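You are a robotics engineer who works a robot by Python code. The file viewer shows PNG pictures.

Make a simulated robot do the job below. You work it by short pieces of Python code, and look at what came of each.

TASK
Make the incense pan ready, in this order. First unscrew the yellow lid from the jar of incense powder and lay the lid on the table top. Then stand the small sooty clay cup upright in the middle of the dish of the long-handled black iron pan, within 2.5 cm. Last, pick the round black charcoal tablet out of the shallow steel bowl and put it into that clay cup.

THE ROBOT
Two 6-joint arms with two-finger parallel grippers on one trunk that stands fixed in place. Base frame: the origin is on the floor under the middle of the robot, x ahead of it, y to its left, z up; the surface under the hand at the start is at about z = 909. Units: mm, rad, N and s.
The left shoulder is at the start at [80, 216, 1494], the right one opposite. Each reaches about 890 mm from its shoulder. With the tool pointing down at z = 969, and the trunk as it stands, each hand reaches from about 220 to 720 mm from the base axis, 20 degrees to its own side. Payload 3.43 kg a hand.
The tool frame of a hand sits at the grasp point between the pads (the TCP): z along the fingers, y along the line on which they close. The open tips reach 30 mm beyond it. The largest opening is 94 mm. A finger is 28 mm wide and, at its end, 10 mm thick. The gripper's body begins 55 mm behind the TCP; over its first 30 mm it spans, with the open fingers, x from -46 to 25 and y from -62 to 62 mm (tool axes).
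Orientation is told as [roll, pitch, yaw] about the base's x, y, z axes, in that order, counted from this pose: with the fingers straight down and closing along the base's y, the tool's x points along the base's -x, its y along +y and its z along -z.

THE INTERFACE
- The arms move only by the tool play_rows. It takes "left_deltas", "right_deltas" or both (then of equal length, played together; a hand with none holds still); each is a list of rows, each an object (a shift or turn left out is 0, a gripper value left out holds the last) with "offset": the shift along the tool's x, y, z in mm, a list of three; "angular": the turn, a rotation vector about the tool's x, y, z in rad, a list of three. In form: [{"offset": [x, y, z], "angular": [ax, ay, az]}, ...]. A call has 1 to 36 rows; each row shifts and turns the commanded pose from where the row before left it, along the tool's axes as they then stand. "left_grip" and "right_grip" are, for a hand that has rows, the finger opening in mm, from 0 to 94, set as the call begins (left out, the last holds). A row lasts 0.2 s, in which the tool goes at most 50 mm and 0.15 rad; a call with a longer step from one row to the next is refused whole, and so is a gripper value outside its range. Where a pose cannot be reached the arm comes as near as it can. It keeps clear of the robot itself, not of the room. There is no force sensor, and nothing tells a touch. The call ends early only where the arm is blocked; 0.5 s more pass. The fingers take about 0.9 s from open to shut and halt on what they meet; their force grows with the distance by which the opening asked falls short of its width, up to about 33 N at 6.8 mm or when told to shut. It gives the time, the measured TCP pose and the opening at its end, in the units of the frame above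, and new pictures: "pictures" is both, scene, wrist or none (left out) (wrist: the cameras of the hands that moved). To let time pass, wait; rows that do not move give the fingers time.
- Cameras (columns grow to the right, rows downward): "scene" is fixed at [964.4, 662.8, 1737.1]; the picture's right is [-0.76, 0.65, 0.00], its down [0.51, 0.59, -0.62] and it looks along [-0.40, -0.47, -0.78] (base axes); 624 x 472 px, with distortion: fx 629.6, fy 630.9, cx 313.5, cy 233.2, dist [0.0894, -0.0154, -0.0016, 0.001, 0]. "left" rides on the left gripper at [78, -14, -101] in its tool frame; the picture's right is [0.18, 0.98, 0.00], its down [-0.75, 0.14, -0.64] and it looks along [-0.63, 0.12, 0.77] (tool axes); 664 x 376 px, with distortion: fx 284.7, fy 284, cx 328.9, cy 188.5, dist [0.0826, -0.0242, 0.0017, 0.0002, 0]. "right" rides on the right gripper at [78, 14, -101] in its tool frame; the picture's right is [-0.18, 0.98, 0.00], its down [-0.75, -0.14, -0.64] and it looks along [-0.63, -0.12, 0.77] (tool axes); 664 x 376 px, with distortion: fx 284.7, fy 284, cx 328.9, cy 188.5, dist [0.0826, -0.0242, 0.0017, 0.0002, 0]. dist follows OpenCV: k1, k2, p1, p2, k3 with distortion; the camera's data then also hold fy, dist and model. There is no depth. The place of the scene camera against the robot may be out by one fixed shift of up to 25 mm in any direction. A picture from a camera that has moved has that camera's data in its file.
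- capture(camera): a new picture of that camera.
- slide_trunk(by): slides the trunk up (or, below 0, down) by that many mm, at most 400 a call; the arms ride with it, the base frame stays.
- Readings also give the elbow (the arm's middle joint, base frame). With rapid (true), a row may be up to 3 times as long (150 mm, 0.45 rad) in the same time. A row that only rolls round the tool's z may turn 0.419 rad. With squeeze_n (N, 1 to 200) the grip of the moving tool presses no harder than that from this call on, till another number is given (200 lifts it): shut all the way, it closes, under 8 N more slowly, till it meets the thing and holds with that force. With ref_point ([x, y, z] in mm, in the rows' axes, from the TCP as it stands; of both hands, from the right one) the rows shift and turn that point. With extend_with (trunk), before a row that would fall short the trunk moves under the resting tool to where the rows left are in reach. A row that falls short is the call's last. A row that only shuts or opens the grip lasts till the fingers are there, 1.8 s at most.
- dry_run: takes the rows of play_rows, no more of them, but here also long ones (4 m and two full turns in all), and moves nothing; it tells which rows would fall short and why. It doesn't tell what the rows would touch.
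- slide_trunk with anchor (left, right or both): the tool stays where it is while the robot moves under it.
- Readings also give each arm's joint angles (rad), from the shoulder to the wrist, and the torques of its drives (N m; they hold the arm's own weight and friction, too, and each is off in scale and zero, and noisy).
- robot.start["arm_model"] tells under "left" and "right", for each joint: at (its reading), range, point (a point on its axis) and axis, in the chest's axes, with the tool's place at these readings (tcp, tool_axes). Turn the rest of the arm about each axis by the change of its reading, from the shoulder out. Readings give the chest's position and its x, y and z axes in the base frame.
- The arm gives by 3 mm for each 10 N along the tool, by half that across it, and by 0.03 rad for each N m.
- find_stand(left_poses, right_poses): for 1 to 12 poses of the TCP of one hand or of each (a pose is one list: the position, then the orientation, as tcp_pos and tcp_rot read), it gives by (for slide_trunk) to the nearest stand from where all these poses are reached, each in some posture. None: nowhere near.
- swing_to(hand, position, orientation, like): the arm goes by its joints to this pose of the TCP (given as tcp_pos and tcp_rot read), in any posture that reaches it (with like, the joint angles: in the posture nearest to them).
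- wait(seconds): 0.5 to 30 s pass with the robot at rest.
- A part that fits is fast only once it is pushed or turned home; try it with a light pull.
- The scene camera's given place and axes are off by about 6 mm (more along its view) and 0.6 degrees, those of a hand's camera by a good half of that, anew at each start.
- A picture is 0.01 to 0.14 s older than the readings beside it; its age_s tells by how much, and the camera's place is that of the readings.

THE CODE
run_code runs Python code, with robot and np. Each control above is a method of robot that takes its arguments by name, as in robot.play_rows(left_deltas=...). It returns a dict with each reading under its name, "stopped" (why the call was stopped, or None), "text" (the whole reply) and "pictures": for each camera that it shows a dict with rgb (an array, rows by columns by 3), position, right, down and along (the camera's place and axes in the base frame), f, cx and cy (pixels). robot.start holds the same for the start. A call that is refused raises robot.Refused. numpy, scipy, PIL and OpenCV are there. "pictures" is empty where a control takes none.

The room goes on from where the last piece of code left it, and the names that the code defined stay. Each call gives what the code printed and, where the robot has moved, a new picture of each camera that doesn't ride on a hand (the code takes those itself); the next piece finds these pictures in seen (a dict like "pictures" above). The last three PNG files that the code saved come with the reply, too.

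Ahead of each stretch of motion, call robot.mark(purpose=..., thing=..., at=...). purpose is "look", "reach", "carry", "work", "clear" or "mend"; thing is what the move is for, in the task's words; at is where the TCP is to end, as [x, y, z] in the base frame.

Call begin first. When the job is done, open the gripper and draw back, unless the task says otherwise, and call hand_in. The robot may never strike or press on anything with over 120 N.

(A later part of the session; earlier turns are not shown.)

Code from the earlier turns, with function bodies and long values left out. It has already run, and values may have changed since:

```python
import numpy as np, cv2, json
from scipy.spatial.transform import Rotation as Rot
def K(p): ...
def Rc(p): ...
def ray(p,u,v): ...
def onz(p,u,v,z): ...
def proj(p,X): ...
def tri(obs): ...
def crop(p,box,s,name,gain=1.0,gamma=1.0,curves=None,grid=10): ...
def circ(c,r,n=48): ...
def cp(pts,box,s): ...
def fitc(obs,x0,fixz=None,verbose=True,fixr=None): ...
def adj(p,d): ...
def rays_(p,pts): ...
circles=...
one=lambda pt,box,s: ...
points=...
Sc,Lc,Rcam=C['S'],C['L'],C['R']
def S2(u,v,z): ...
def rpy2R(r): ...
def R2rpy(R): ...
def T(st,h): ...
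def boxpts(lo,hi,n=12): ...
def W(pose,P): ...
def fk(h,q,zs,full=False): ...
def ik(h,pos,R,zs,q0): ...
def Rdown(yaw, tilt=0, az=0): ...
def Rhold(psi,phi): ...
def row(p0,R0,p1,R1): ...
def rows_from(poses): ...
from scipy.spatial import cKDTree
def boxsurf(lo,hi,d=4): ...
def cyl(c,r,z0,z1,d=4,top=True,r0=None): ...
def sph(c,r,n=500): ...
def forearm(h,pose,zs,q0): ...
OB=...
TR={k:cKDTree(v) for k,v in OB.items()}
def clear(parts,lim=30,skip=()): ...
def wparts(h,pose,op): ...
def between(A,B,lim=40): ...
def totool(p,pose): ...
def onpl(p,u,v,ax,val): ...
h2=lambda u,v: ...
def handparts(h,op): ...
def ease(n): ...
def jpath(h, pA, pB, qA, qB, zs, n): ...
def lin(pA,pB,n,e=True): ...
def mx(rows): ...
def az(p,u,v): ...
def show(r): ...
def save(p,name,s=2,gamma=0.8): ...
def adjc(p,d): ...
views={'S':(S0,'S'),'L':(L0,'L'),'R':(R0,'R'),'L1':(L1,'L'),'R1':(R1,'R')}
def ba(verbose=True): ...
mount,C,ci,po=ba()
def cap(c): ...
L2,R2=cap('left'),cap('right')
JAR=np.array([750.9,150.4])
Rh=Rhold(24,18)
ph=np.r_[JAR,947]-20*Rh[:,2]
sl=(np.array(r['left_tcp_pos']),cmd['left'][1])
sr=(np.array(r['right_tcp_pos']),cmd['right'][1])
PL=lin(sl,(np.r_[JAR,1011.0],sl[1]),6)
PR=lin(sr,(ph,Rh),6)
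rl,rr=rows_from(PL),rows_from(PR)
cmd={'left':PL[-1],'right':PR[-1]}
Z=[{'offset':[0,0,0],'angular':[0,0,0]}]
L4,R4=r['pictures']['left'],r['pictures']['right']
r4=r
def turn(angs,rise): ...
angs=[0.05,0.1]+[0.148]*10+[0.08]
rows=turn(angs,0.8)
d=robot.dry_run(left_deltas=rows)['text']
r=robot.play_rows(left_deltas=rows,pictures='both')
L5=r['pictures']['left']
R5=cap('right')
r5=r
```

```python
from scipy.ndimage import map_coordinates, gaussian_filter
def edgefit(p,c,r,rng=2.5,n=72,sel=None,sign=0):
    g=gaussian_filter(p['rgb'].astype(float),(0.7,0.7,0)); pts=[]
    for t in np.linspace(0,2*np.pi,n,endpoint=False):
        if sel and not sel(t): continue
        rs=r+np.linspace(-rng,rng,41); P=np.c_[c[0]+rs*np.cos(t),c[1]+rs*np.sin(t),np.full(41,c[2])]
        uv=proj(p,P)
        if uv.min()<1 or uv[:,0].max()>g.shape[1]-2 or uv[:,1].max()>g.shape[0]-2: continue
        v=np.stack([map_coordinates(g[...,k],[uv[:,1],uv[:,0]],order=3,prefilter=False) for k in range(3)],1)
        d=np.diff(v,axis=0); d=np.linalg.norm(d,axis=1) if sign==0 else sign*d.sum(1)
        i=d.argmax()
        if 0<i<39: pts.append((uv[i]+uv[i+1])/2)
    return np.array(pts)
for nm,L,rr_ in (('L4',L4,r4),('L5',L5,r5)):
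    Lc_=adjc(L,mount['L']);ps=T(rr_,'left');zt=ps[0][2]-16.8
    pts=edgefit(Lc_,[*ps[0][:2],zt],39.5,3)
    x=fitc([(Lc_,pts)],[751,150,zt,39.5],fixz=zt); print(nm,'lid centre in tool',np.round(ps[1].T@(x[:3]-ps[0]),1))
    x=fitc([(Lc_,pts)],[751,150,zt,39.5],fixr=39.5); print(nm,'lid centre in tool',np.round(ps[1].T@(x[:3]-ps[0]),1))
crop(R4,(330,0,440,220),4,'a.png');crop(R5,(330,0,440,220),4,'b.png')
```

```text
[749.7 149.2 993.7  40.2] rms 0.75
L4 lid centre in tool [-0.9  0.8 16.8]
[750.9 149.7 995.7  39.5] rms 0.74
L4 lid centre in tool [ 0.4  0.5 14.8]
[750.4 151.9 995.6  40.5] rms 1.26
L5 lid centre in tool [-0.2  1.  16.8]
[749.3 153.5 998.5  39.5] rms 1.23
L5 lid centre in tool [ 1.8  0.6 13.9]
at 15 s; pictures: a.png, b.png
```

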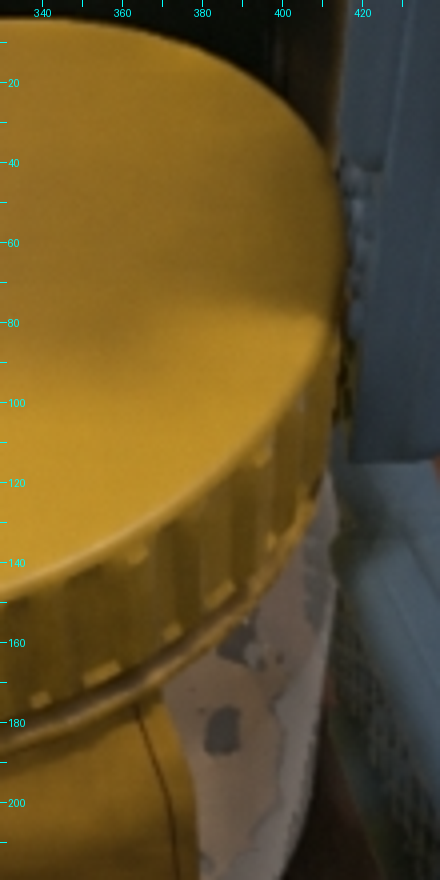

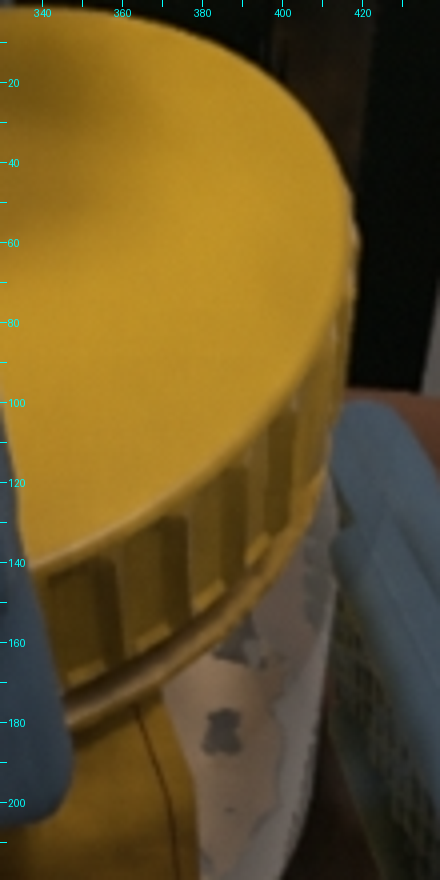

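```python
angs=[0.08]+[0.148]*26+[0.08]
rows=turn(angs,3.2)
d=robot.dry_run(left_deltas=rows)['text'];print(d,sum(angs))
assert d.startswith('every')
r=robot.play_rows(left_deltas=rows,ref_point=[-1.0,0.3,0],pictures='both');show(r)
L6=r['pictures']['left'];R6=cap('right');r6=r
save(L6,'a.png');save(R6,'b.png')
```

```text
every row is in reach 4.008
stopped None
t 20.9
left_tcp_pos [752.3, 150.2, 1013.5]
left_tcp_rot [0.004, -0.004, 2.838]
left_opening 77.1
left_joint angles [-0.098, 1.262, 0.0, 0.45, 0.002, -1.716, 2.937]
left_joint torques [-0.77, 25.6, 0.91, 6.45, 0.23, 0.41, 0.3]
right_tcp_pos [733.8, 143.5, 952.4]
right_tcp_rot [-0.004, 1.256, -2.726]
right_opening 79.9
right_joint angles [-0.531, 0.588, 0.0, 1.136, -0.229, -0.482, -2.902]
right_joint torques [-3.59, 12.78, 0.69, 9.82, 0.37, 1.62, -0.35]
chest position [0.4, -0.0, 1287.0]
at 21 s; pictures: scene, a.png, b.png
```

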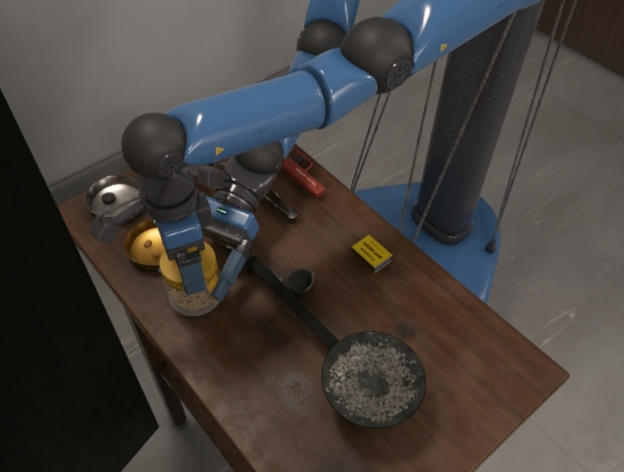

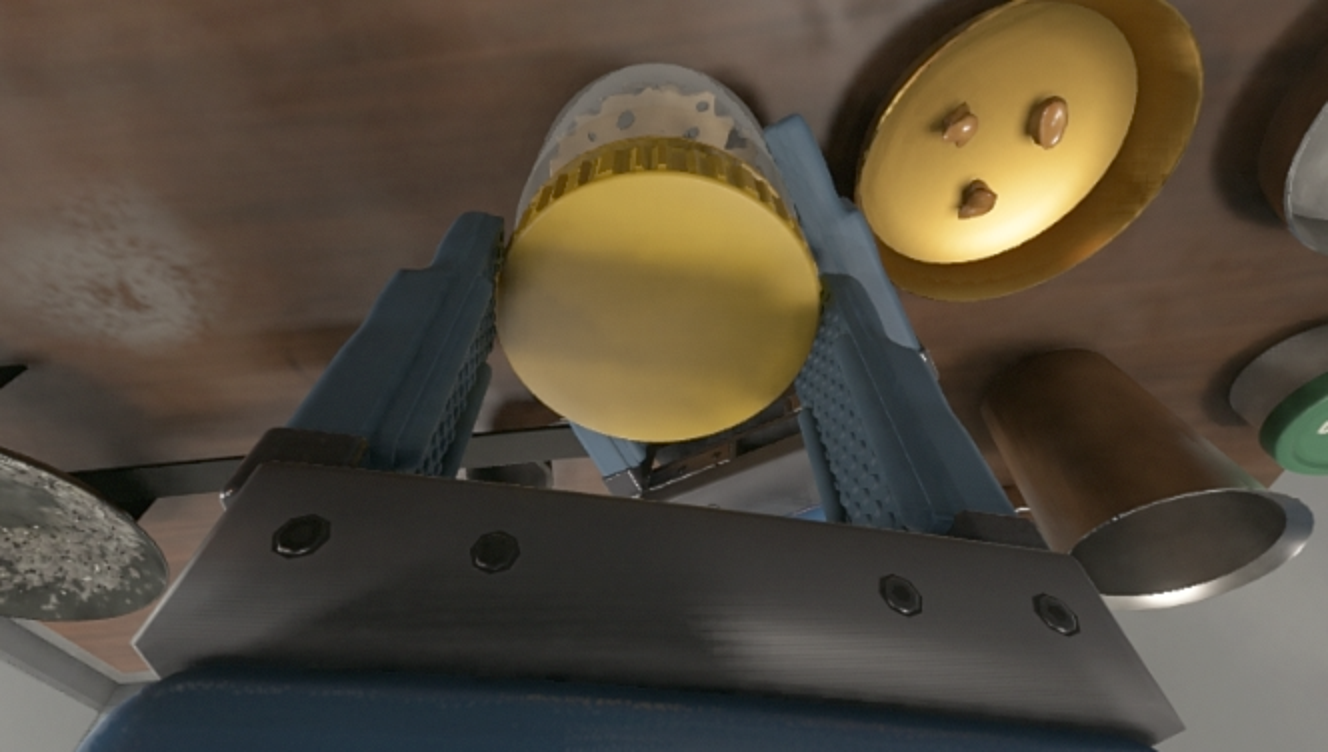

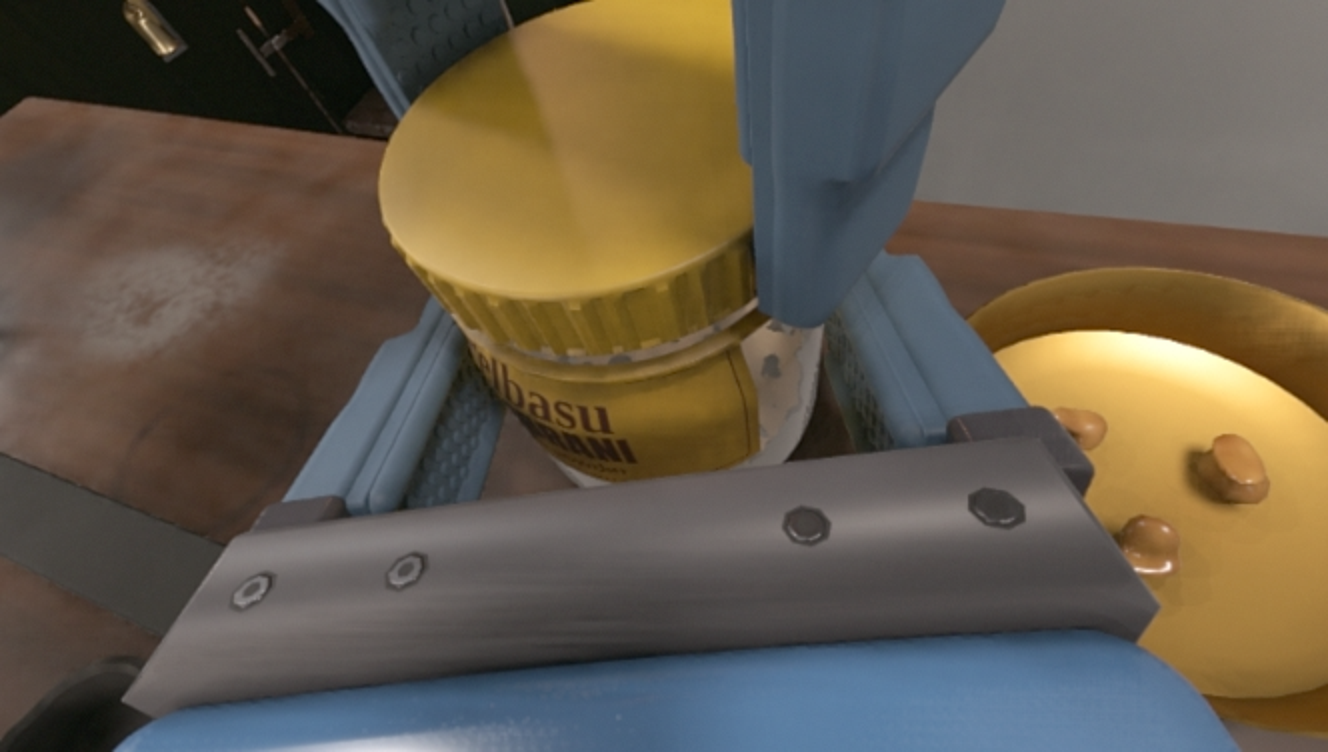

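```python
robot.mark(purpose='work',thing='yellow lid of the jar',at=[751,150,1018])
r=robot.play_rows(left_deltas=[{'offset':[0,0,-2.5]},{'offset':[0,0,-2.5]}],pictures='both');show(r)
L7=r['pictures']['left'];R7=cap('right');r7=r
crop(R6,(180,80,440,250),4,'a.png');crop(R7,(180,80,440,250),4,'b.png')
```

```text
stopped None
t 21.6
left_tcp_pos [752.9, 149.9, 1019.0]
left_tcp_rot [0.006, -0.003, 2.837]
left_opening 77.1
left_joint angles [-0.098, 1.265, 0.0, 0.457, 0.002, -1.724, 2.936]
left_joint torques [-0.89, 25.92, 1.31, 6.91, 0.01, 0.2, 0.2]
right_tcp_pos [733.5, 143.6, 952.7]
right_tcp_rot [-0.006, 1.256, -2.728]
right_opening 80.0
right_joint angles [-0.531, 0.586, 0.0, 1.138, -0.229, -0.483, -2.902]
right_joint torques [-1.89, 13.43, 0.18, 9.52, 0.27, 1.17, -0.3]
chest position [0.4, -0.0, 1287.0]
at 22 s; pictures: scene, a.png, b.png
```

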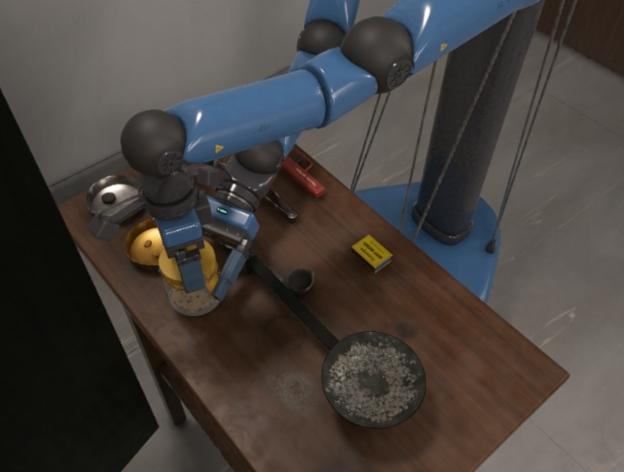

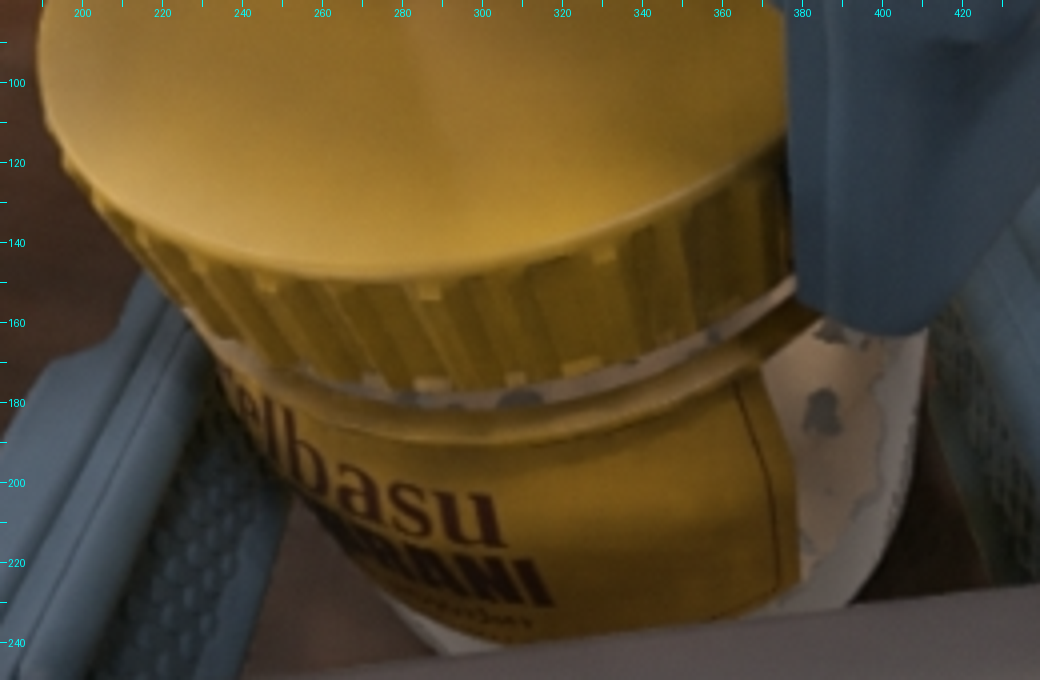

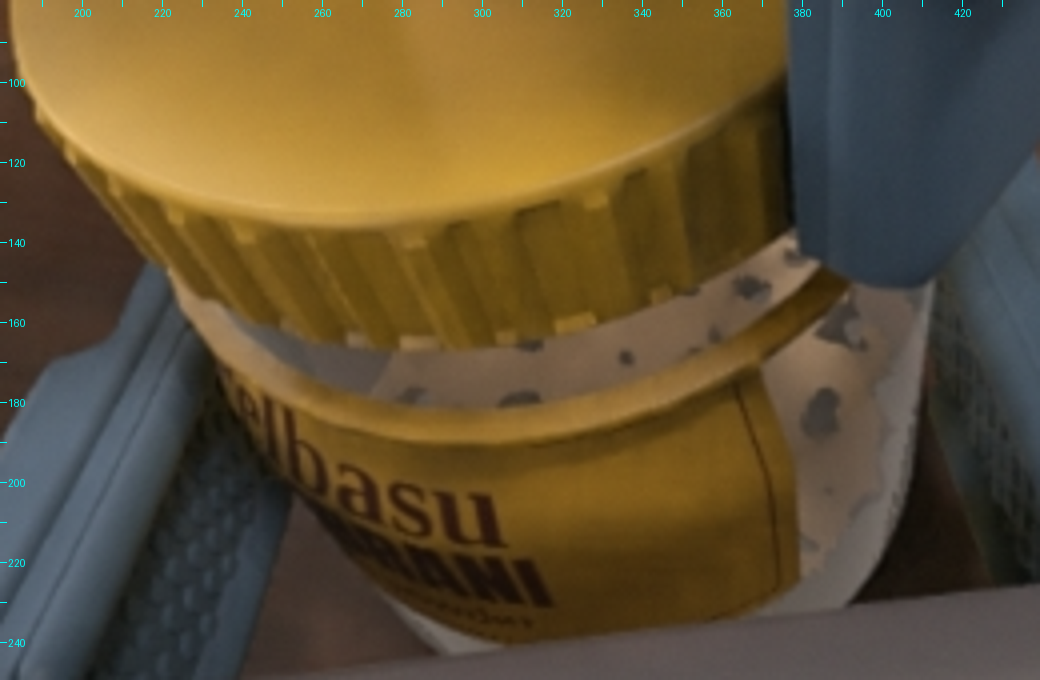

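```python
def smooth(wps,n,it=4,ramp=2.5):
    R0=wps[0][1]
    V=np.array([np.r_[p,Rot.from_matrix(R@R0.T).as_rotvec()] for p,R in wps])
    for i in range(1,len(V)):   # unwrap
        v=V[i,3:];a=np.linalg.norm(v)
        if a>1e-6:
            w=v/a*(a-2*np.pi)
            if np.linalg.norm(w-V[i-1,3:])<np.linalg.norm(v-V[i-1,3:]): V[i,3:]=w
    for _ in range(it):
        if len(V)<3: break
        Q=np.stack([.75*V[:-1]+.25*V[1:],.25*V[:-1]+.75*V[1:]],1).reshape(-1,6)
        V=np.vstack([V[0],Q[1:-1],V[-1]])
    d=np.diff(V,axis=0); L=np.r_[0,np.cumsum(np.hypot(np.linalg.norm(d[:,:3],axis=1)/50,np.linalg.norm(d[:,3:],axis=1)/.15)+1e-9)]
    t=np.arange(1,n+1)-.5; v=np.minimum(1,np.minimum(t,n-t)/min(n/2,ramp)); s=np.r_[0,np.cumsum(v)]; s=s/s[-1]*L[-1]
    X=np.stack([np.interp(s,L,V[:,k]) for k in range(6)],1)
    return [(x[:3],Rot.from_rotvec(x[3:]).as_matrix()@R0) for x in X]
print('wall',np.round(onz(Sc,100,170,0)),np.round(onz(Sc,190,130,0)))
ZS=1287.
pl_,Rl_=T(r,'left');pr_,Rr_=T(r,'right')
Ry=Rdown(np.degrees(2.837)); Ry2=Rdown(168)
LID=np.array([734.,287])
PL=smooth([(pl_,Ry),(np.array([751.5,150,1046]),Ry),(np.array([745,220,1048]),Ry),(np.r_[LID,1035],Ry2),(np.r_[LID,944],Ry2)],15)
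PL+= [(np.r_[LID,941],Ry2),(np.r_[LID,939.5],Ry2)]
def Rz(a): return Rot.from_euler('z',a,degrees=True).as_matrix()
PRr=smooth([(pr_,Rh),(pr_-55*Rh[:,2]+[0,0,22],Rh),(np.array([655,85,1075.]),Rhold(20,15)),(np.array([660,-80,1120.]),Rhold(4,12)),(np.array([660,-300,1130.]),Rhold(-16,12))],18)
PR=[PRr[0]]*4+PRr
PL+= [PL[-1]]*(len(PR)-len(PL))
rl,rr=rows_from(PL),rows_from(PR);print(len(rl),mx(rl),mx(rr))
qr=np.array(r['right_joint angles']);ql=np.array(r['left_joint angles'])
lidpts=cyl([0,0],40,16.5,30.5,3)
for a,b in zip(PL,PR):
    A=wparts('right',b,94);A['fore'],qr,e=forearm('right',b,ZS,qr)
    B=wparts('left',a,78);B['lid']=W(a,lidpts);B['fore'],ql,e2=forearm('left',a,ZS,ql)
    print(np.round(a[0]),np.round(b[0]),np.round(qr[[1,3,5,6]],2),round(e,1),round(e2,1),clear(A,15),clear(B,15),between(A,B,15))
print(robot.dry_run(left_deltas=rl,right_deltas=rr)['text'])
```

```text
wall [  479. -1111.     0.] [   97. -1086.     0.]
22 (np.float64(19.2), np.float64(0.023)) (np.float64(38.0), np.float64(0.056))
[ 753.  150. 1019.] [734. 144. 953.] [ 0.59  1.13 -0.48 -2.89] 0.0 0.0 {'fing-brass': 9.4, 'fing-handle': 8.5, 'fing-jar': 4.8, 'body-handle': 8.9, 'body-spoon': 6.4} {'fing-jar': 1.0, 'lid-jar': 1.5} {}
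[ 753.  150. 1023.] [734. 144. 953.] [ 0.59  1.13 -0.48 -2.89] 0.0 0.0 {'fing-brass': 9.4, 'fing-handle': 8.5, 'fing-jar': 4.8, 'body-handle': 8.9, 'body-spoon': 6.4} {'fing-jar': 0.9, 'lid-jar': 1.7} {}
[ 752.  151. 1034.] [734. 144. 953.] [ 0.59  1.13 -0.48 -2.89] 0.0 0.0 {'fing-brass': 9.4, 'fing-handle': 8.5, 'fing-jar': 4.8, 'body-handle': 8.9, 'body-spoon': 6.4} {'fing-jar': 10.3, 'lid-jar': 9.8} {}
[ 750.  165. 1045.] [734. 144. 953.] [ 0.59  1.13 -0.48 -2.89] 0.0 0.0 {'fing-brass': 9.4, 'fing-handle': 8.5, 'fing-jar': 4.8, 'body-handle': 8.9, 'body-spoon': 6.4} {} {}
[ 748.  184. 1047.] [734. 144. 953.] [ 0.59  1.13 -0.48 -2.89] 0.0 0.0 {'fing-brass': 9.4, 'fing-handle': 8.5, 'fing-jar': 4.8, 'body-handle': 8.9, 'body-spoon': 6.4} {} {}
[ 746.  203. 1047.] [728. 141. 957.] [ 0.57  1.18 -0.5  -2.9 ] 0.0 0.0 {'fing-brass': 11.9, 'fing-handle': 10.9, 'fing-jar': 4.8, 'body-handle': 14.2, 'body-spoon': 10.5} {} {}
[ 744.  222. 1046.] [711. 134. 971.] [ 0.51  1.31 -0.58 -2.93] 0.0 0.0 {'fing-jar': 6.1} {} {}
[ 742.  240. 1044.] [688. 120. 998.] [ 0.45  1.5  -0.7  -2.95] 0.0 0.0 {} {} {}
[ 739.  258. 1041.] [ 672.  106. 1028.] [ 0.42  1.64 -0.79 -2.95] 0.0 0.0 {} {} {}
[ 736.  273. 1032.] [ 663.   86. 1057.] [ 0.4   1.75 -0.87 -2.94] 0.0 0.0 {} {} {}
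[ 735.  283. 1017.] [ 658.   59. 1076.] [ 0.38  1.84 -0.93 -2.94] 0.0 0.0 {} {} {}
[734. 286. 998.] [ 657.   28. 1090.] [ 0.36  1.91 -0.97 -2.94] 0.0 0.0 {} {} {}
[734. 287. 979.] [ 658.   -5. 1099.] [ 0.35  1.96 -1.   -2.94] 0.0 0.0 {} {} {}
[734. 287. 959.] [ 659.  -37. 1107.] [ 0.34  2.   -1.02 -2.95] 0.0 0.0 {} {} {}
[734. 287. 948.] [ 659.  -70. 1113.] [ 0.33  2.04 -1.04 -2.95] 0.0 0.0 {} {'fing-table': 8.9, 'lid-table': 8.3} {}
[734. 287. 944.] [ 660. -104. 1118.] [ 0.32  2.07 -1.05 -2.96] 0.0 0.0 {} {'fing-table': 5.0, 'lid-table': 4.5} {}
[734. 287. 941.] [ 660. -138. 1121.] [ 0.31  2.09 -1.07 -2.96] 0.0 0.0 {} {'fing-table': 2.0, 'lid-table': 1.5} {}
[734. 287. 940.] [ 660. -171. 1124.] [ 0.31  2.11 -1.08 -2.97] 0.0 0.0 {} {'fing-table': 0.5, 'lid-table': 0.1} {}
[734. 287. 940.] [ 660. -205. 1126.] [ 0.31  2.12 -1.08 -2.97] 0.0 0.0 {} {'fing-table': 0.5, 'lid-table': 0.1} {}
[734. 287. 940.] [ 660. -239. 1127.] [ 0.31  2.12 -1.09 -2.98] 0.0 0.0 {} {'fing-table': 0.5, 'lid-table': 0.1} {}
[734. 287. 940.] [ 660. -273. 1129.] [ 0.32  2.11 -1.09 -2.99] 0.0 0.0 {} {'fing-table': 0.5, 'lid-table': 0.1} {}
[734. 287. 940.] [ 660. -293. 1130.] [ 0.33  2.1  -1.08 -2.99] 0.0 0.0 {} {'fing-table': 0.5, 'lid-table': 0.1} {}
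[734. 287. 940.] [ 660. -300. 1130.] [ 0.33  2.1  -1.08 -2.99] 0.0 0.0 {} {'fing-table': 0.5, 'lid-table': 0.1} {}
every row is in reach
at 22 s; pictures: scene
```

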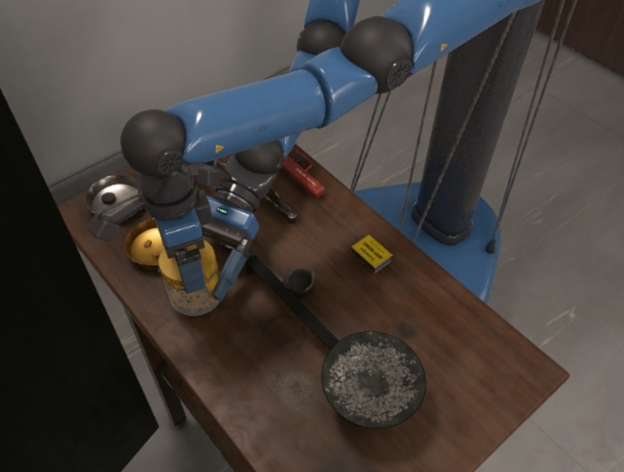

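```python
PRr=smooth([(pr_,Rh),(pr_-55*Rh[:,2]+[0,0,22],Rh),(np.array([655,85,1075.]),Rhold(19,15)),(np.array([660,-80,1120.]),Rhold(0,12)),(np.array([650,-335,1130.]),Rhold(-26,12))],17)
PR=[PRr[0]]*4+PRr
PL=PL[:len(PR)]
rl,rr=rows_from(PL),rows_from(PR);print(len(rl),mx(rl),mx(rr))
qr=np.array(r['right_joint angles'])
for b in PR[4:]:
    A=wparts('right',b,94);A['fore'],qr,e=forearm('right',b,ZS,qr); c=clear(A,12)
    if c or e>0.5: print(np.round(b[0]),c,e)
print(np.round(qr,2))
d=robot.dry_run(left_deltas=rl,right_deltas=rr)['text'];print(d);assert d.startswith('every')
robot.mark(purpose='carry',thing='yellow lid',at=[734,287,939.5])
r=robot.play_rows(left_deltas=rl,right_deltas=rr,right_grip=94,pictures='both');show(r)
L8,R8,r8=r['pictures']['left'],r['pictures']['right'],r
save(L8,'a.png');crop(r['pictures']['scene'],(60,120,460,460),3,'b.png',gamma=0.7,grid=20)
```

```text
21 (np.float64(19.2), np.float64(0.023)) (np.float64(44.1), np.float64(0.073))
[734. 144. 953.] {'fing-brass': 9.4, 'fing-handle': 8.5, 'fing-jar': 4.8, 'body-handle': 8.9, 'body-spoon': 6.4} 1.8179399205404433e-13
[727. 141. 958.] {'fing-handle': 11.3, 'fing-jar': 4.8, 'body-spoon': 11.3} 1.9556650461989002e-13
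[707. 132. 974.] {'fing-jar': 7.3} 5.799758268119639e-13
[ 0.08  0.33  0.    2.09 -0.41 -1.12 -2.87]
every row is in reach
stopped None
t 26.2
left_tcp_pos [733.6, 286.4, 941.2]
left_tcp_rot [0.001, -0.002, 2.932]
left_opening 77.1
left_joint angles [0.108, 1.087, 0.0, 0.583, 0.002, -1.67, 2.824]
left_joint torques [-1.44, 25.47, 1.25, 5.98, -0.14, -0.01, 0.31]
right_tcp_pos [650.5, -336.7, 1130.8]
right_tcp_rot [-0.022, 1.361, 2.67]
right_opening 93.9
right_joint angles [0.086, 0.342, 0.0, 2.089, -0.398, -1.119, -2.875]
right_joint torques [-2.43, 9.08, 0.34, 6.73, -0.24, 1.1, -0.2]
chest position [0.3, -0.0, 1287.0]
at 26 s; pictures: scene, a.png, b.png
```

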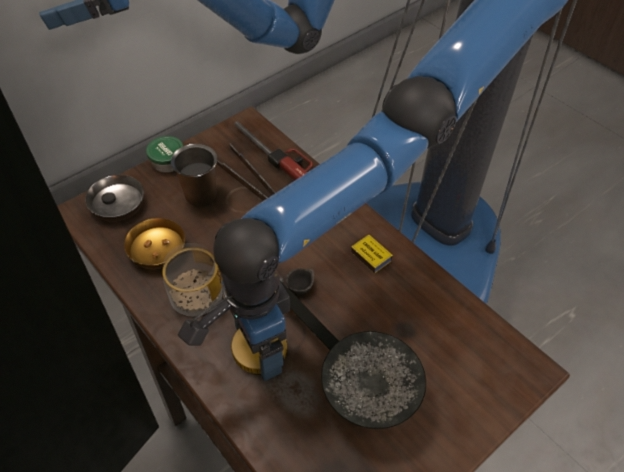

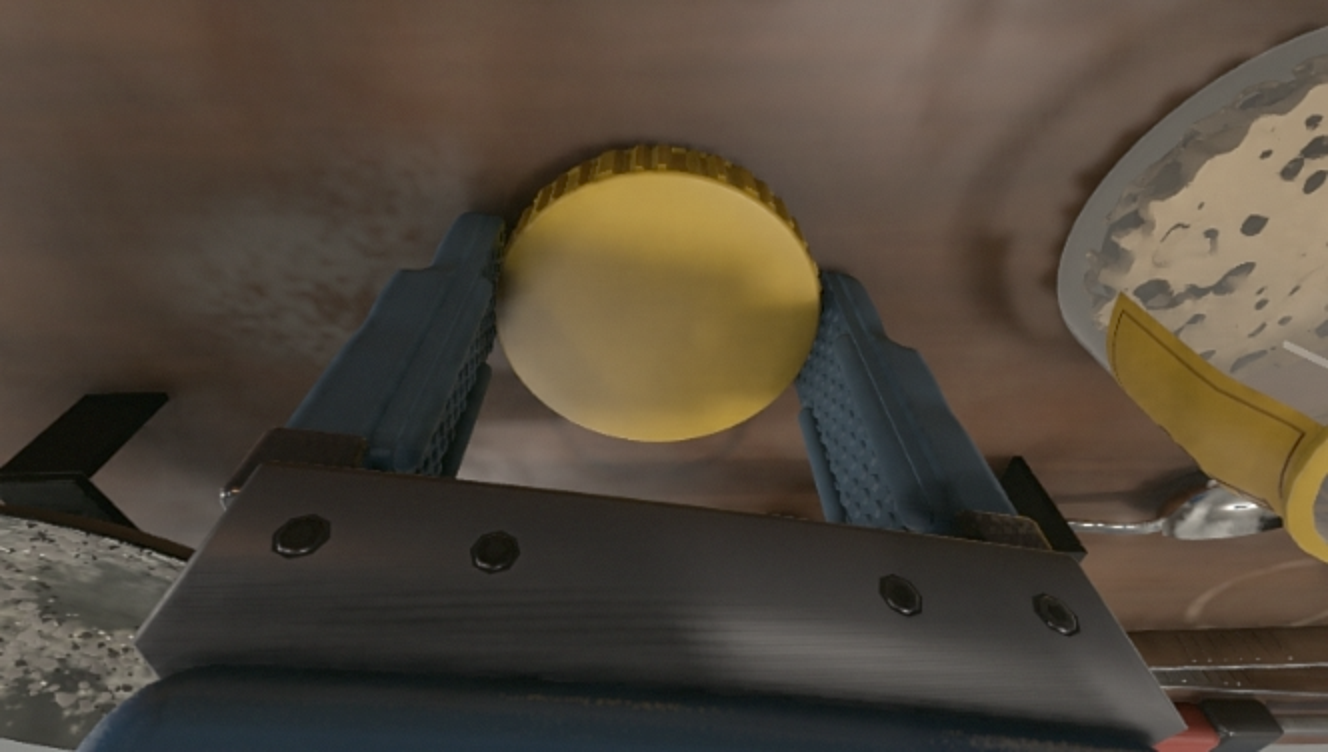

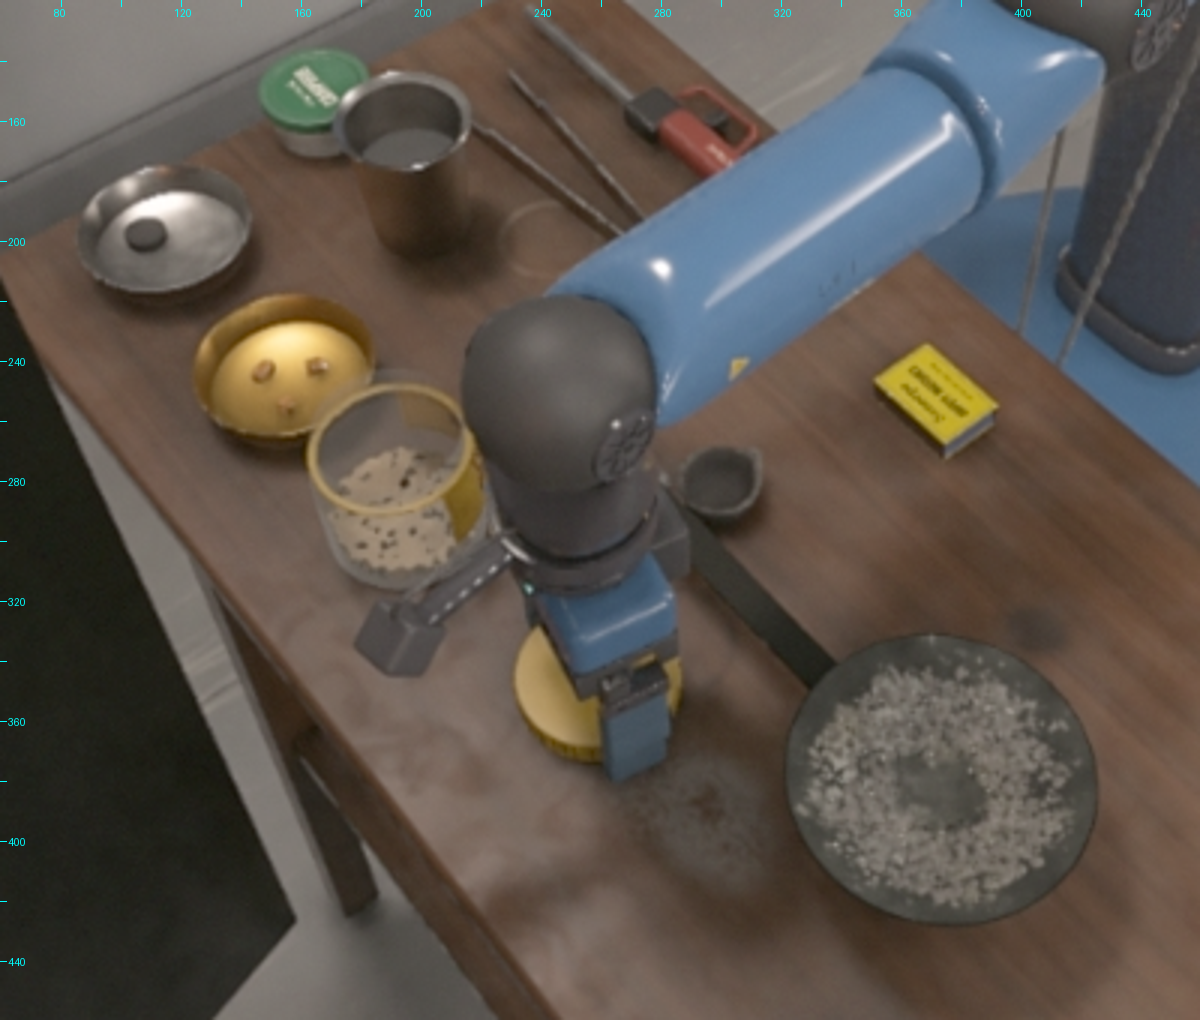

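```python
r=robot.play_rows(left_deltas=[{'offset':[0,0,1.8]}]);show(r)
robot.mark(purpose='clear',thing='yellow lid',at=[734,287,1065])
r=robot.play_rows(left_deltas=Z,left_grip=94);print(r['left_opening'],r['left_tcp_pos'])
r=robot.slide_trunk(by=125);show(r)
L9=cap('left');r9=r
L9c=adjc(L9,mount['L'])
cur=[circ(ci[k][:3],ci[k][3]) for k in ('pan','cup')]+[circ([734,287,923],39.5)]
crop(L9c,(0,0,664,376),2,'a.png',gamma=0.7,curves=cur,grid=20)
```

```text
stopped None
t 26.8
left_tcp_pos [734.7, 285.3, 938.9]
left_tcp_rot [-0.001, -0.002, 2.934]
left_opening 77.1
left_joint angles [0.106, 1.089, 0.0, 0.574, 0.0, -1.665, 2.826]
left_joint torques [-0.81, 24.23, 1.44, 6.07, -0.04, 0.1, 0.31]
right_tcp_pos [650.1, -336.7, 1130.9]
right_tcp_rot [-0.022, 1.361, 2.668]
right_opening 93.9
right_joint angles [0.084, 0.342, 0.0, 2.089, -0.4, -1.119, -2.875]
right_joint torques [-2.08, 8.22, 0.62, 7.08, -0.16, 1.24, -0.2]
chest position [0.4, -0.3, 1286.2]
93.6 [734.6, 285.4, 938.6]
stopped None
t 29.6
left_tcp_pos [734.4, 285.8, 1063.8]
left_tcp_rot [-0.001, -0.002, 2.934]
left_opening 93.7
left_joint angles [0.108, 1.087, 0.0, 0.586, 0.0, -1.674, 2.826]
left_joint torques [-1.51, 23.84, 1.64, 5.62, -0.06, -0.06, 0.35]
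right_tcp_pos [648.8, -336.1, 1254.9]
right_tcp_rot [-0.019, 1.36, 2.669]
right_opening 93.9
right_joint angles [0.084, 0.344, 0.0, 2.093, -0.398, -1.126, -2.878]
right_joint torques [-1.67, 9.2, 0.07, 6.39, -0.03, 0.98, -0.33]
chest position [-0.5, 0.9, 1408.8]
at 30 s; pictures: scene, a.png
```

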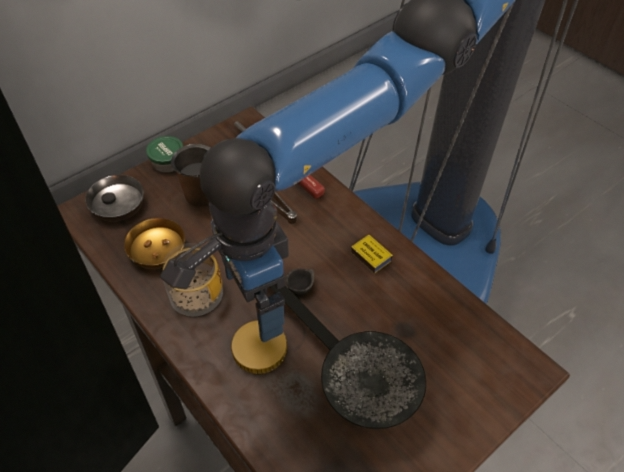

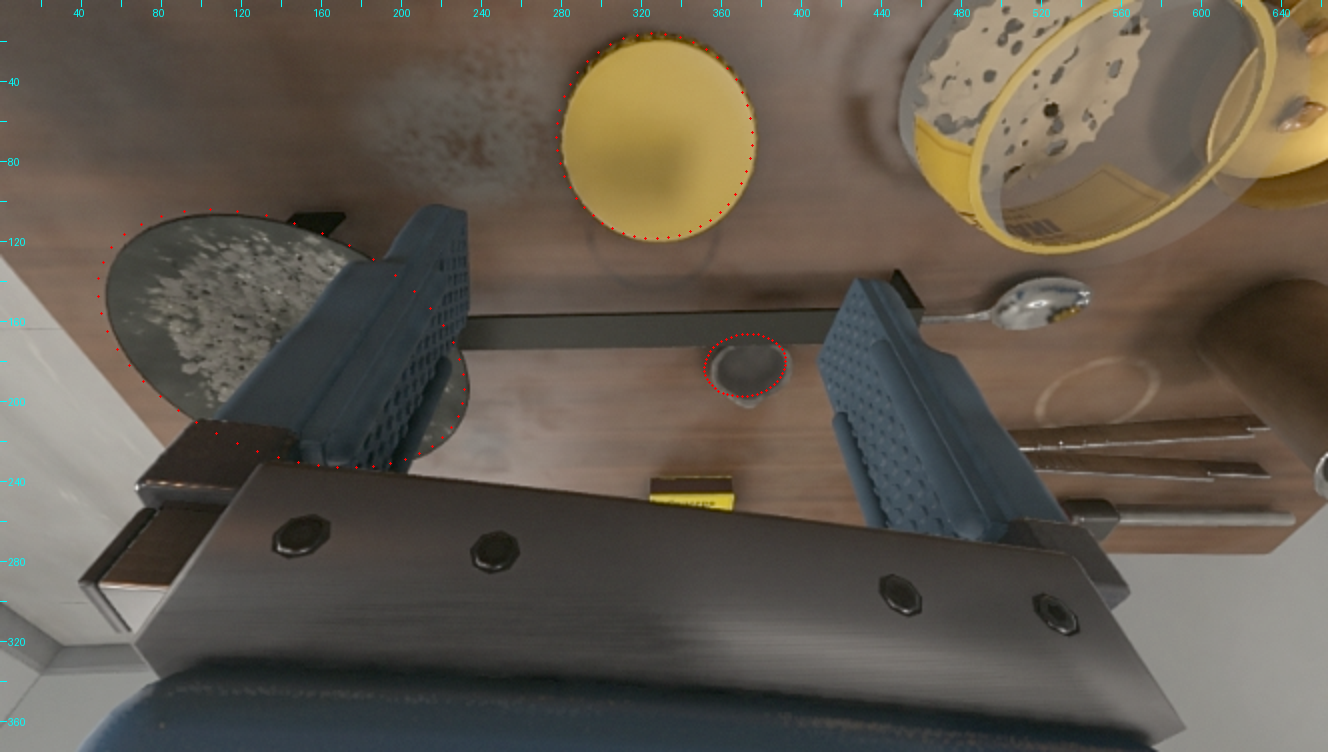

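```python
ZS=1410.
OB['lid']=cyl([734,285],40,909,923);TR['lid']=cKDTree(OB['lid'])
pl_,Rl_=T(r,'left')
Ry2=Rdown(168)
PL=smooth([(pl_,Ry2),(np.array([635,248,1035.]),Ry2),(np.array([617,241,990.]),Ry2)],7)
rl=rows_from(PL);print(mx(rl))
ql=np.array(r['left_joint angles'])
for a in PL:
    B=wparts('left',a,80);B['fore'],ql,e2=forearm('left',a,ZS,ql);print(np.round(a[0]),np.round(ql,2),round(e2,1),clear(B,25))
d=robot.dry_run(left_deltas=rl)['text'];print(d);assert d.startswith('every')
robot.mark(purpose='reach',thing='small sooty clay cup',at=[617,241,942])
r=robot.play_rows(left_deltas=rl,left_grip=58,pictures='wrist');show(r)
L10,r10=r['pictures']['left'],r
L10c=adjc(L10,mount['L'])
crop(L10c,(0,0,664,376),2,'a.png',gamma=0.7,curves=cur,grid=20)
crop(L10c,(260,40,410,170),7,'b.png',gamma=0.6)
crop(L9c,(340,155,410,215),12,'c.png',gamma=0.6,grid=5)
```

```text
(np.float64(33.5), np.float64(0.0))
[ 734.  286. 1064.] [ 0.11  1.09  0.    0.59  0.   -1.67  2.82] 0.0 {}
[ 728.  283. 1062.] [ 0.11  1.04  0.    0.67  0.   -1.71  2.83] 0.0 {}
[ 710.  277. 1057.] [ 0.1   0.94  0.    0.86  0.   -1.8   2.83] 0.0 {}
[ 680.  265. 1048.] [ 0.08  0.81  0.    1.08  0.   -1.89  2.85] 0.0 {}
[ 651.  254. 1036.] [ 0.07  0.7   0.    1.25  0.   -1.95  2.86] 0.0 {}
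[ 627.  245. 1014.] [ 0.05  0.61  0.    1.34  0.   -1.95  2.88] 0.0 {}
[619. 242. 996.] [ 0.05  0.58  0.    1.35  0.   -1.92  2.88] 0.0 {'fing-handle': 14.3}
[617. 241. 990.] [ 0.05  0.56  0.    1.35  0.   -1.91  2.88] 0.0 {'fing-handle': 10.7}
every row is in reach
stopped None
t 31.4
left_tcp_pos [616.7, 241.2, 989.9]
left_tcp_rot [-0.001, -0.002, 2.934]
left_opening 58.1
left_joint angles [0.049, 0.567, 0.0, 1.346, 0.0, -1.913, 2.885]
left_joint torques [-1.03, 19.04, 1.74, 5.21, 0.01, -0.01, 0.28]
right_tcp_pos [648.8, -336.1, 1255.3]
right_tcp_rot [-0.021, 1.36, 2.669]
right_opening 93.9
right_joint angles [0.084, 0.346, 0.0, 2.094, -0.398, -1.126, -2.878]
right_joint torques [-2.05, 8.34, 0.42, 6.98, -0.14, 1.11, -0.21]
chest position [-0.6, 0.9, 1408.9]
at 31 s; pictures: scene, a.png, b.png, c.png
```

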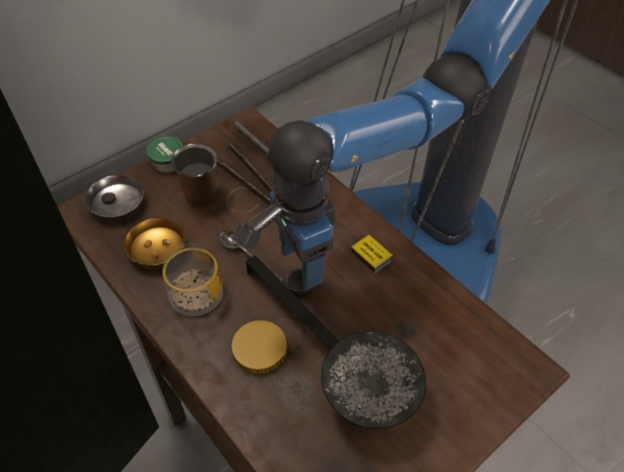

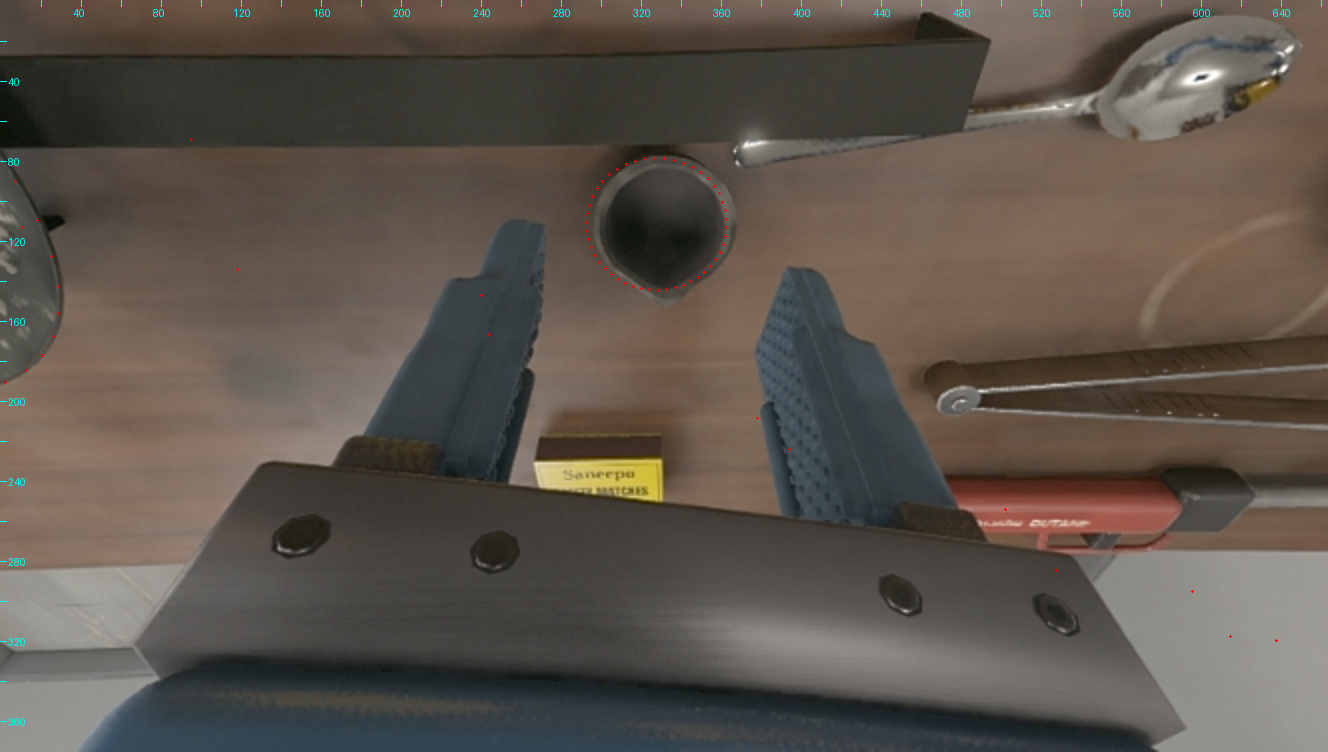

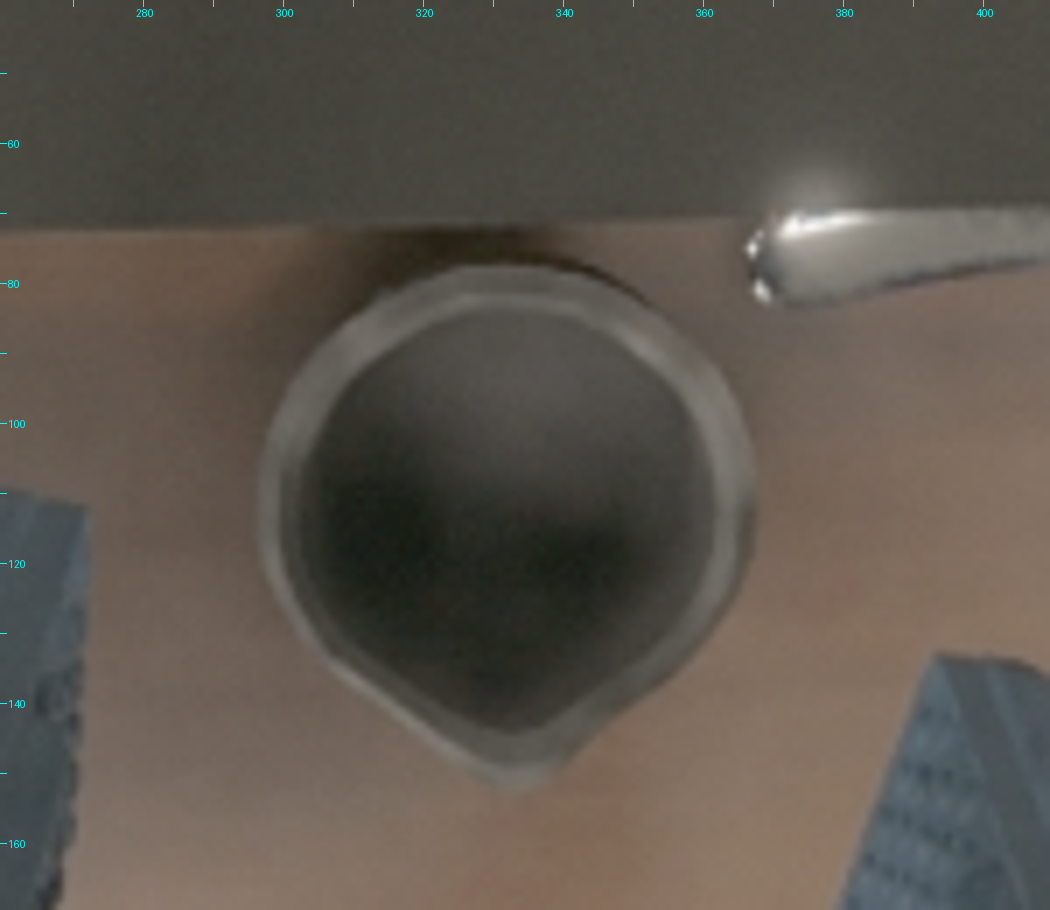

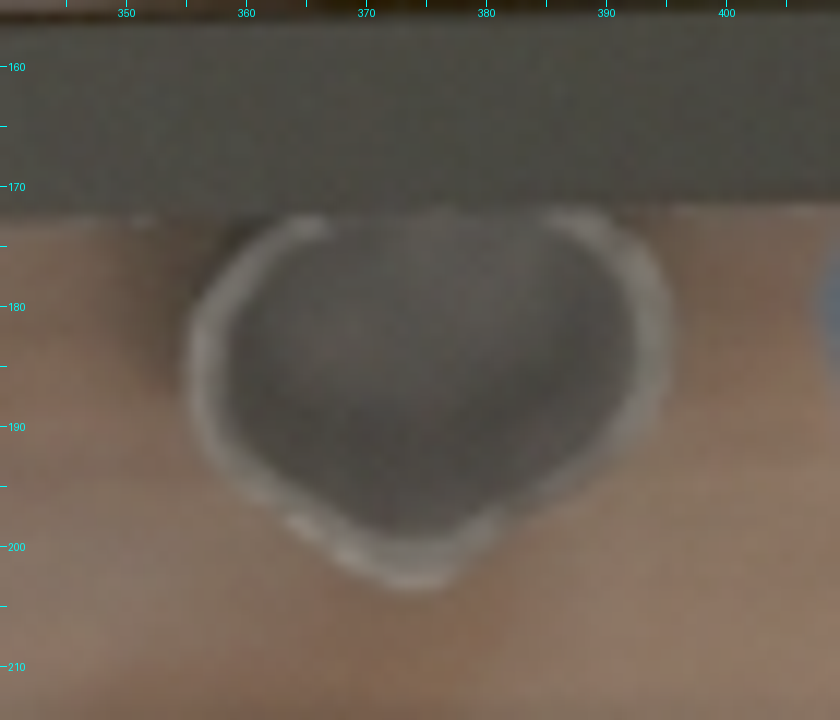

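```python
views.update({'L9':(L9,'L'),'L10':(L10,'L'),'L2':(L2,'L'),'R2':(R2,'R')})
circles['cup'][1]['L10']=cp([(257,500),(268,420),(310,350),(380,292),(490,263),(590,280),(670,330),(730,405),(756,500),(742,580),(705,635),(275,595)],(260,40),7)
circles['cup'][1]['L9']=cp([(185,380),(195,300),(240,240),(645,245),(674,320),(668,400),(195,440)],(340,155),12)
points['spout'][1].update({'L10':one((515,787),(260,40),7),'L9':one((415,592),(340,155),12)})
points['spoonend'][1].update({'L10':one((750,268),(260,40),7)})
points['hend'][1].update({'L10':np.array(h2(990,40))})
points['spoontip'][1].update({'L10':np.array(h2(1300,45)),'L9':np.array(h2(1092,297))})
points['hend2']=([650,171,941],{'L10':np.array(h2(966,131)),'R':one((482,55),(540,0),8),'S':one((273,228),(200,210),5),'L1':one((724,457),(205,40),9)})
circles['pan'][1]['L9']=cp([(106,295),(118,255),(155,226),(215,214),(280,221),(345,246),(115,335),(150,380),(190,413),(468,385),(462,420),(440,447)],(0,0),2)
circles['pan'][1]['L1']=cp([(0,20),(50,60),(110,88),(165,96),(210,84),(233,52),(238,15)],(0,0),2)
circles['pan'][1]['L10']=cp([(10,165),(40,220),(61,290),(52,345),(15,378)],(0,0),2)
circles['lid'][1]['L2']=cp([(60,640),(85,500),(180,375),(320,292),(460,270),(620,300),(770,410),(850,570),(835,760),(730,900),(600,978),(450,1000),(280,958),(130,835)],(250,10),6)
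circles['lid'][1]['R2']=cp([(65,420),(110,280),(240,160),(420,80),(600,57),(770,88),(880,165),(925,280),(860,430),(740,550),(560,632),(380,650),(200,605),(100,520)],(240,25),6)
circles['sb'][1]['L2']=cp([(122,550),(170,420),(300,300),(500,195),(700,142),(850,140),(980,185),(1045,300),(980,470),(800,620),(580,715),(380,745),(200,705)],(480,130),8)
points['tab'][1]['L2']=one((632,410),(480,130),8)
mount,C,ci,po=ba()
```

```text
rms 0.6832786128079554
[[ 3.5906  9.1332  5.3407 -0.0005 -0.0064  0.0082]
 [-0.1434 -1.6509  1.6523  0.0015 -0.0009 -0.0024]
 [ 2.0794  0.308   0.1978  0.0027  0.0019 -0.0001]]
lid [750.8 149.9 995.1  39. ]
sb [750.5 -86.4 932.3  47.2]
bb [750.4  38.9 931.6  47.5]
pan [659.  441.7 964.1  68.5]
cup [617.9 240.  923.2  21.8]
jarbase [750.6 150.  913.3  40.7]
lidlow [750.7 149.7 978.9  39.7]
tab [ 757.  -102.6  919. ]
corner [ 839.7 -149.1  908.4]
r1 [734.2  39.8 917.8]
r2 [757.9  23.5 916.6]
r3 [760.1  50.9 915.9]
ash [729.6 365.  909.2]
hend [668.1 170.  944.2]
spoonend [638.3 219.2 921.8]
spoontip [657.8  81.1 918.9]
spout [592.1 239.2 926.3]
hend2 [650.1 169.3 945.2]
at 31 s; pictures: none, as the robot has not moved
```

```python
def samp(p,P):
    g=p['rgb'].astype(float).mean(2); uv=proj(p,P); return map_coordinates(g,[uv[:,1],uv[:,0]],order=1)
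PAN=np.array([659,442.5])
for r0,r1_ in ((0,15),(12,24),(20,30),(30,40),(40,50),(50,60)):
    xs,ys=np.meshgrid(np.arange(-60,60,.8),np.arange(-60,60,.8));m=(np.hypot(xs,ys)>=r0)&(np.hypot(xs,ys)<r1_)
    out=[]
    for z in np.arange(925,970,1.):
        best=-1
        for dx in (-1.5,0,1.5):
          for dy in (-1.5,0,1.5):
            P=np.c_[xs[m]+PAN[0],ys[m]+PAN[1],np.full(m.sum(),z)]
            best=max(best,np.corrcoef(samp(C['S'],P),samp(C['L'],P+[dx,0,0]))[0,1])
            break
        out.append((best,z))
    print(r0,r1_,np.round(sorted(out)[-3:],2).tolist())
crop(C['R2'],(0,70,90,190),8,'a.png',gamma=0.6)
crop(L8,(0,180,140,376),5,'b.png',gamma=0.5)
```

```text
0 15 [[0.87, 945.0], [0.95, 947.0], [0.97, 946.0]]
12 24 [[0.86, 948.0], [0.86, 946.0], [0.93, 947.0]]
20 30 [[0.74, 949.0], [0.75, 947.0], [0.85, 948.0]]
30 40 [[0.66, 949.0], [0.76, 951.0], [0.8, 950.0]]
40 50 [[0.7, 955.0], [0.77, 953.0], [0.81, 954.0]]
50 60 [[0.66, 956.0], [0.69, 958.0], [0.73, 957.0]]
at 31 s; pictures: a.png, b.png
```

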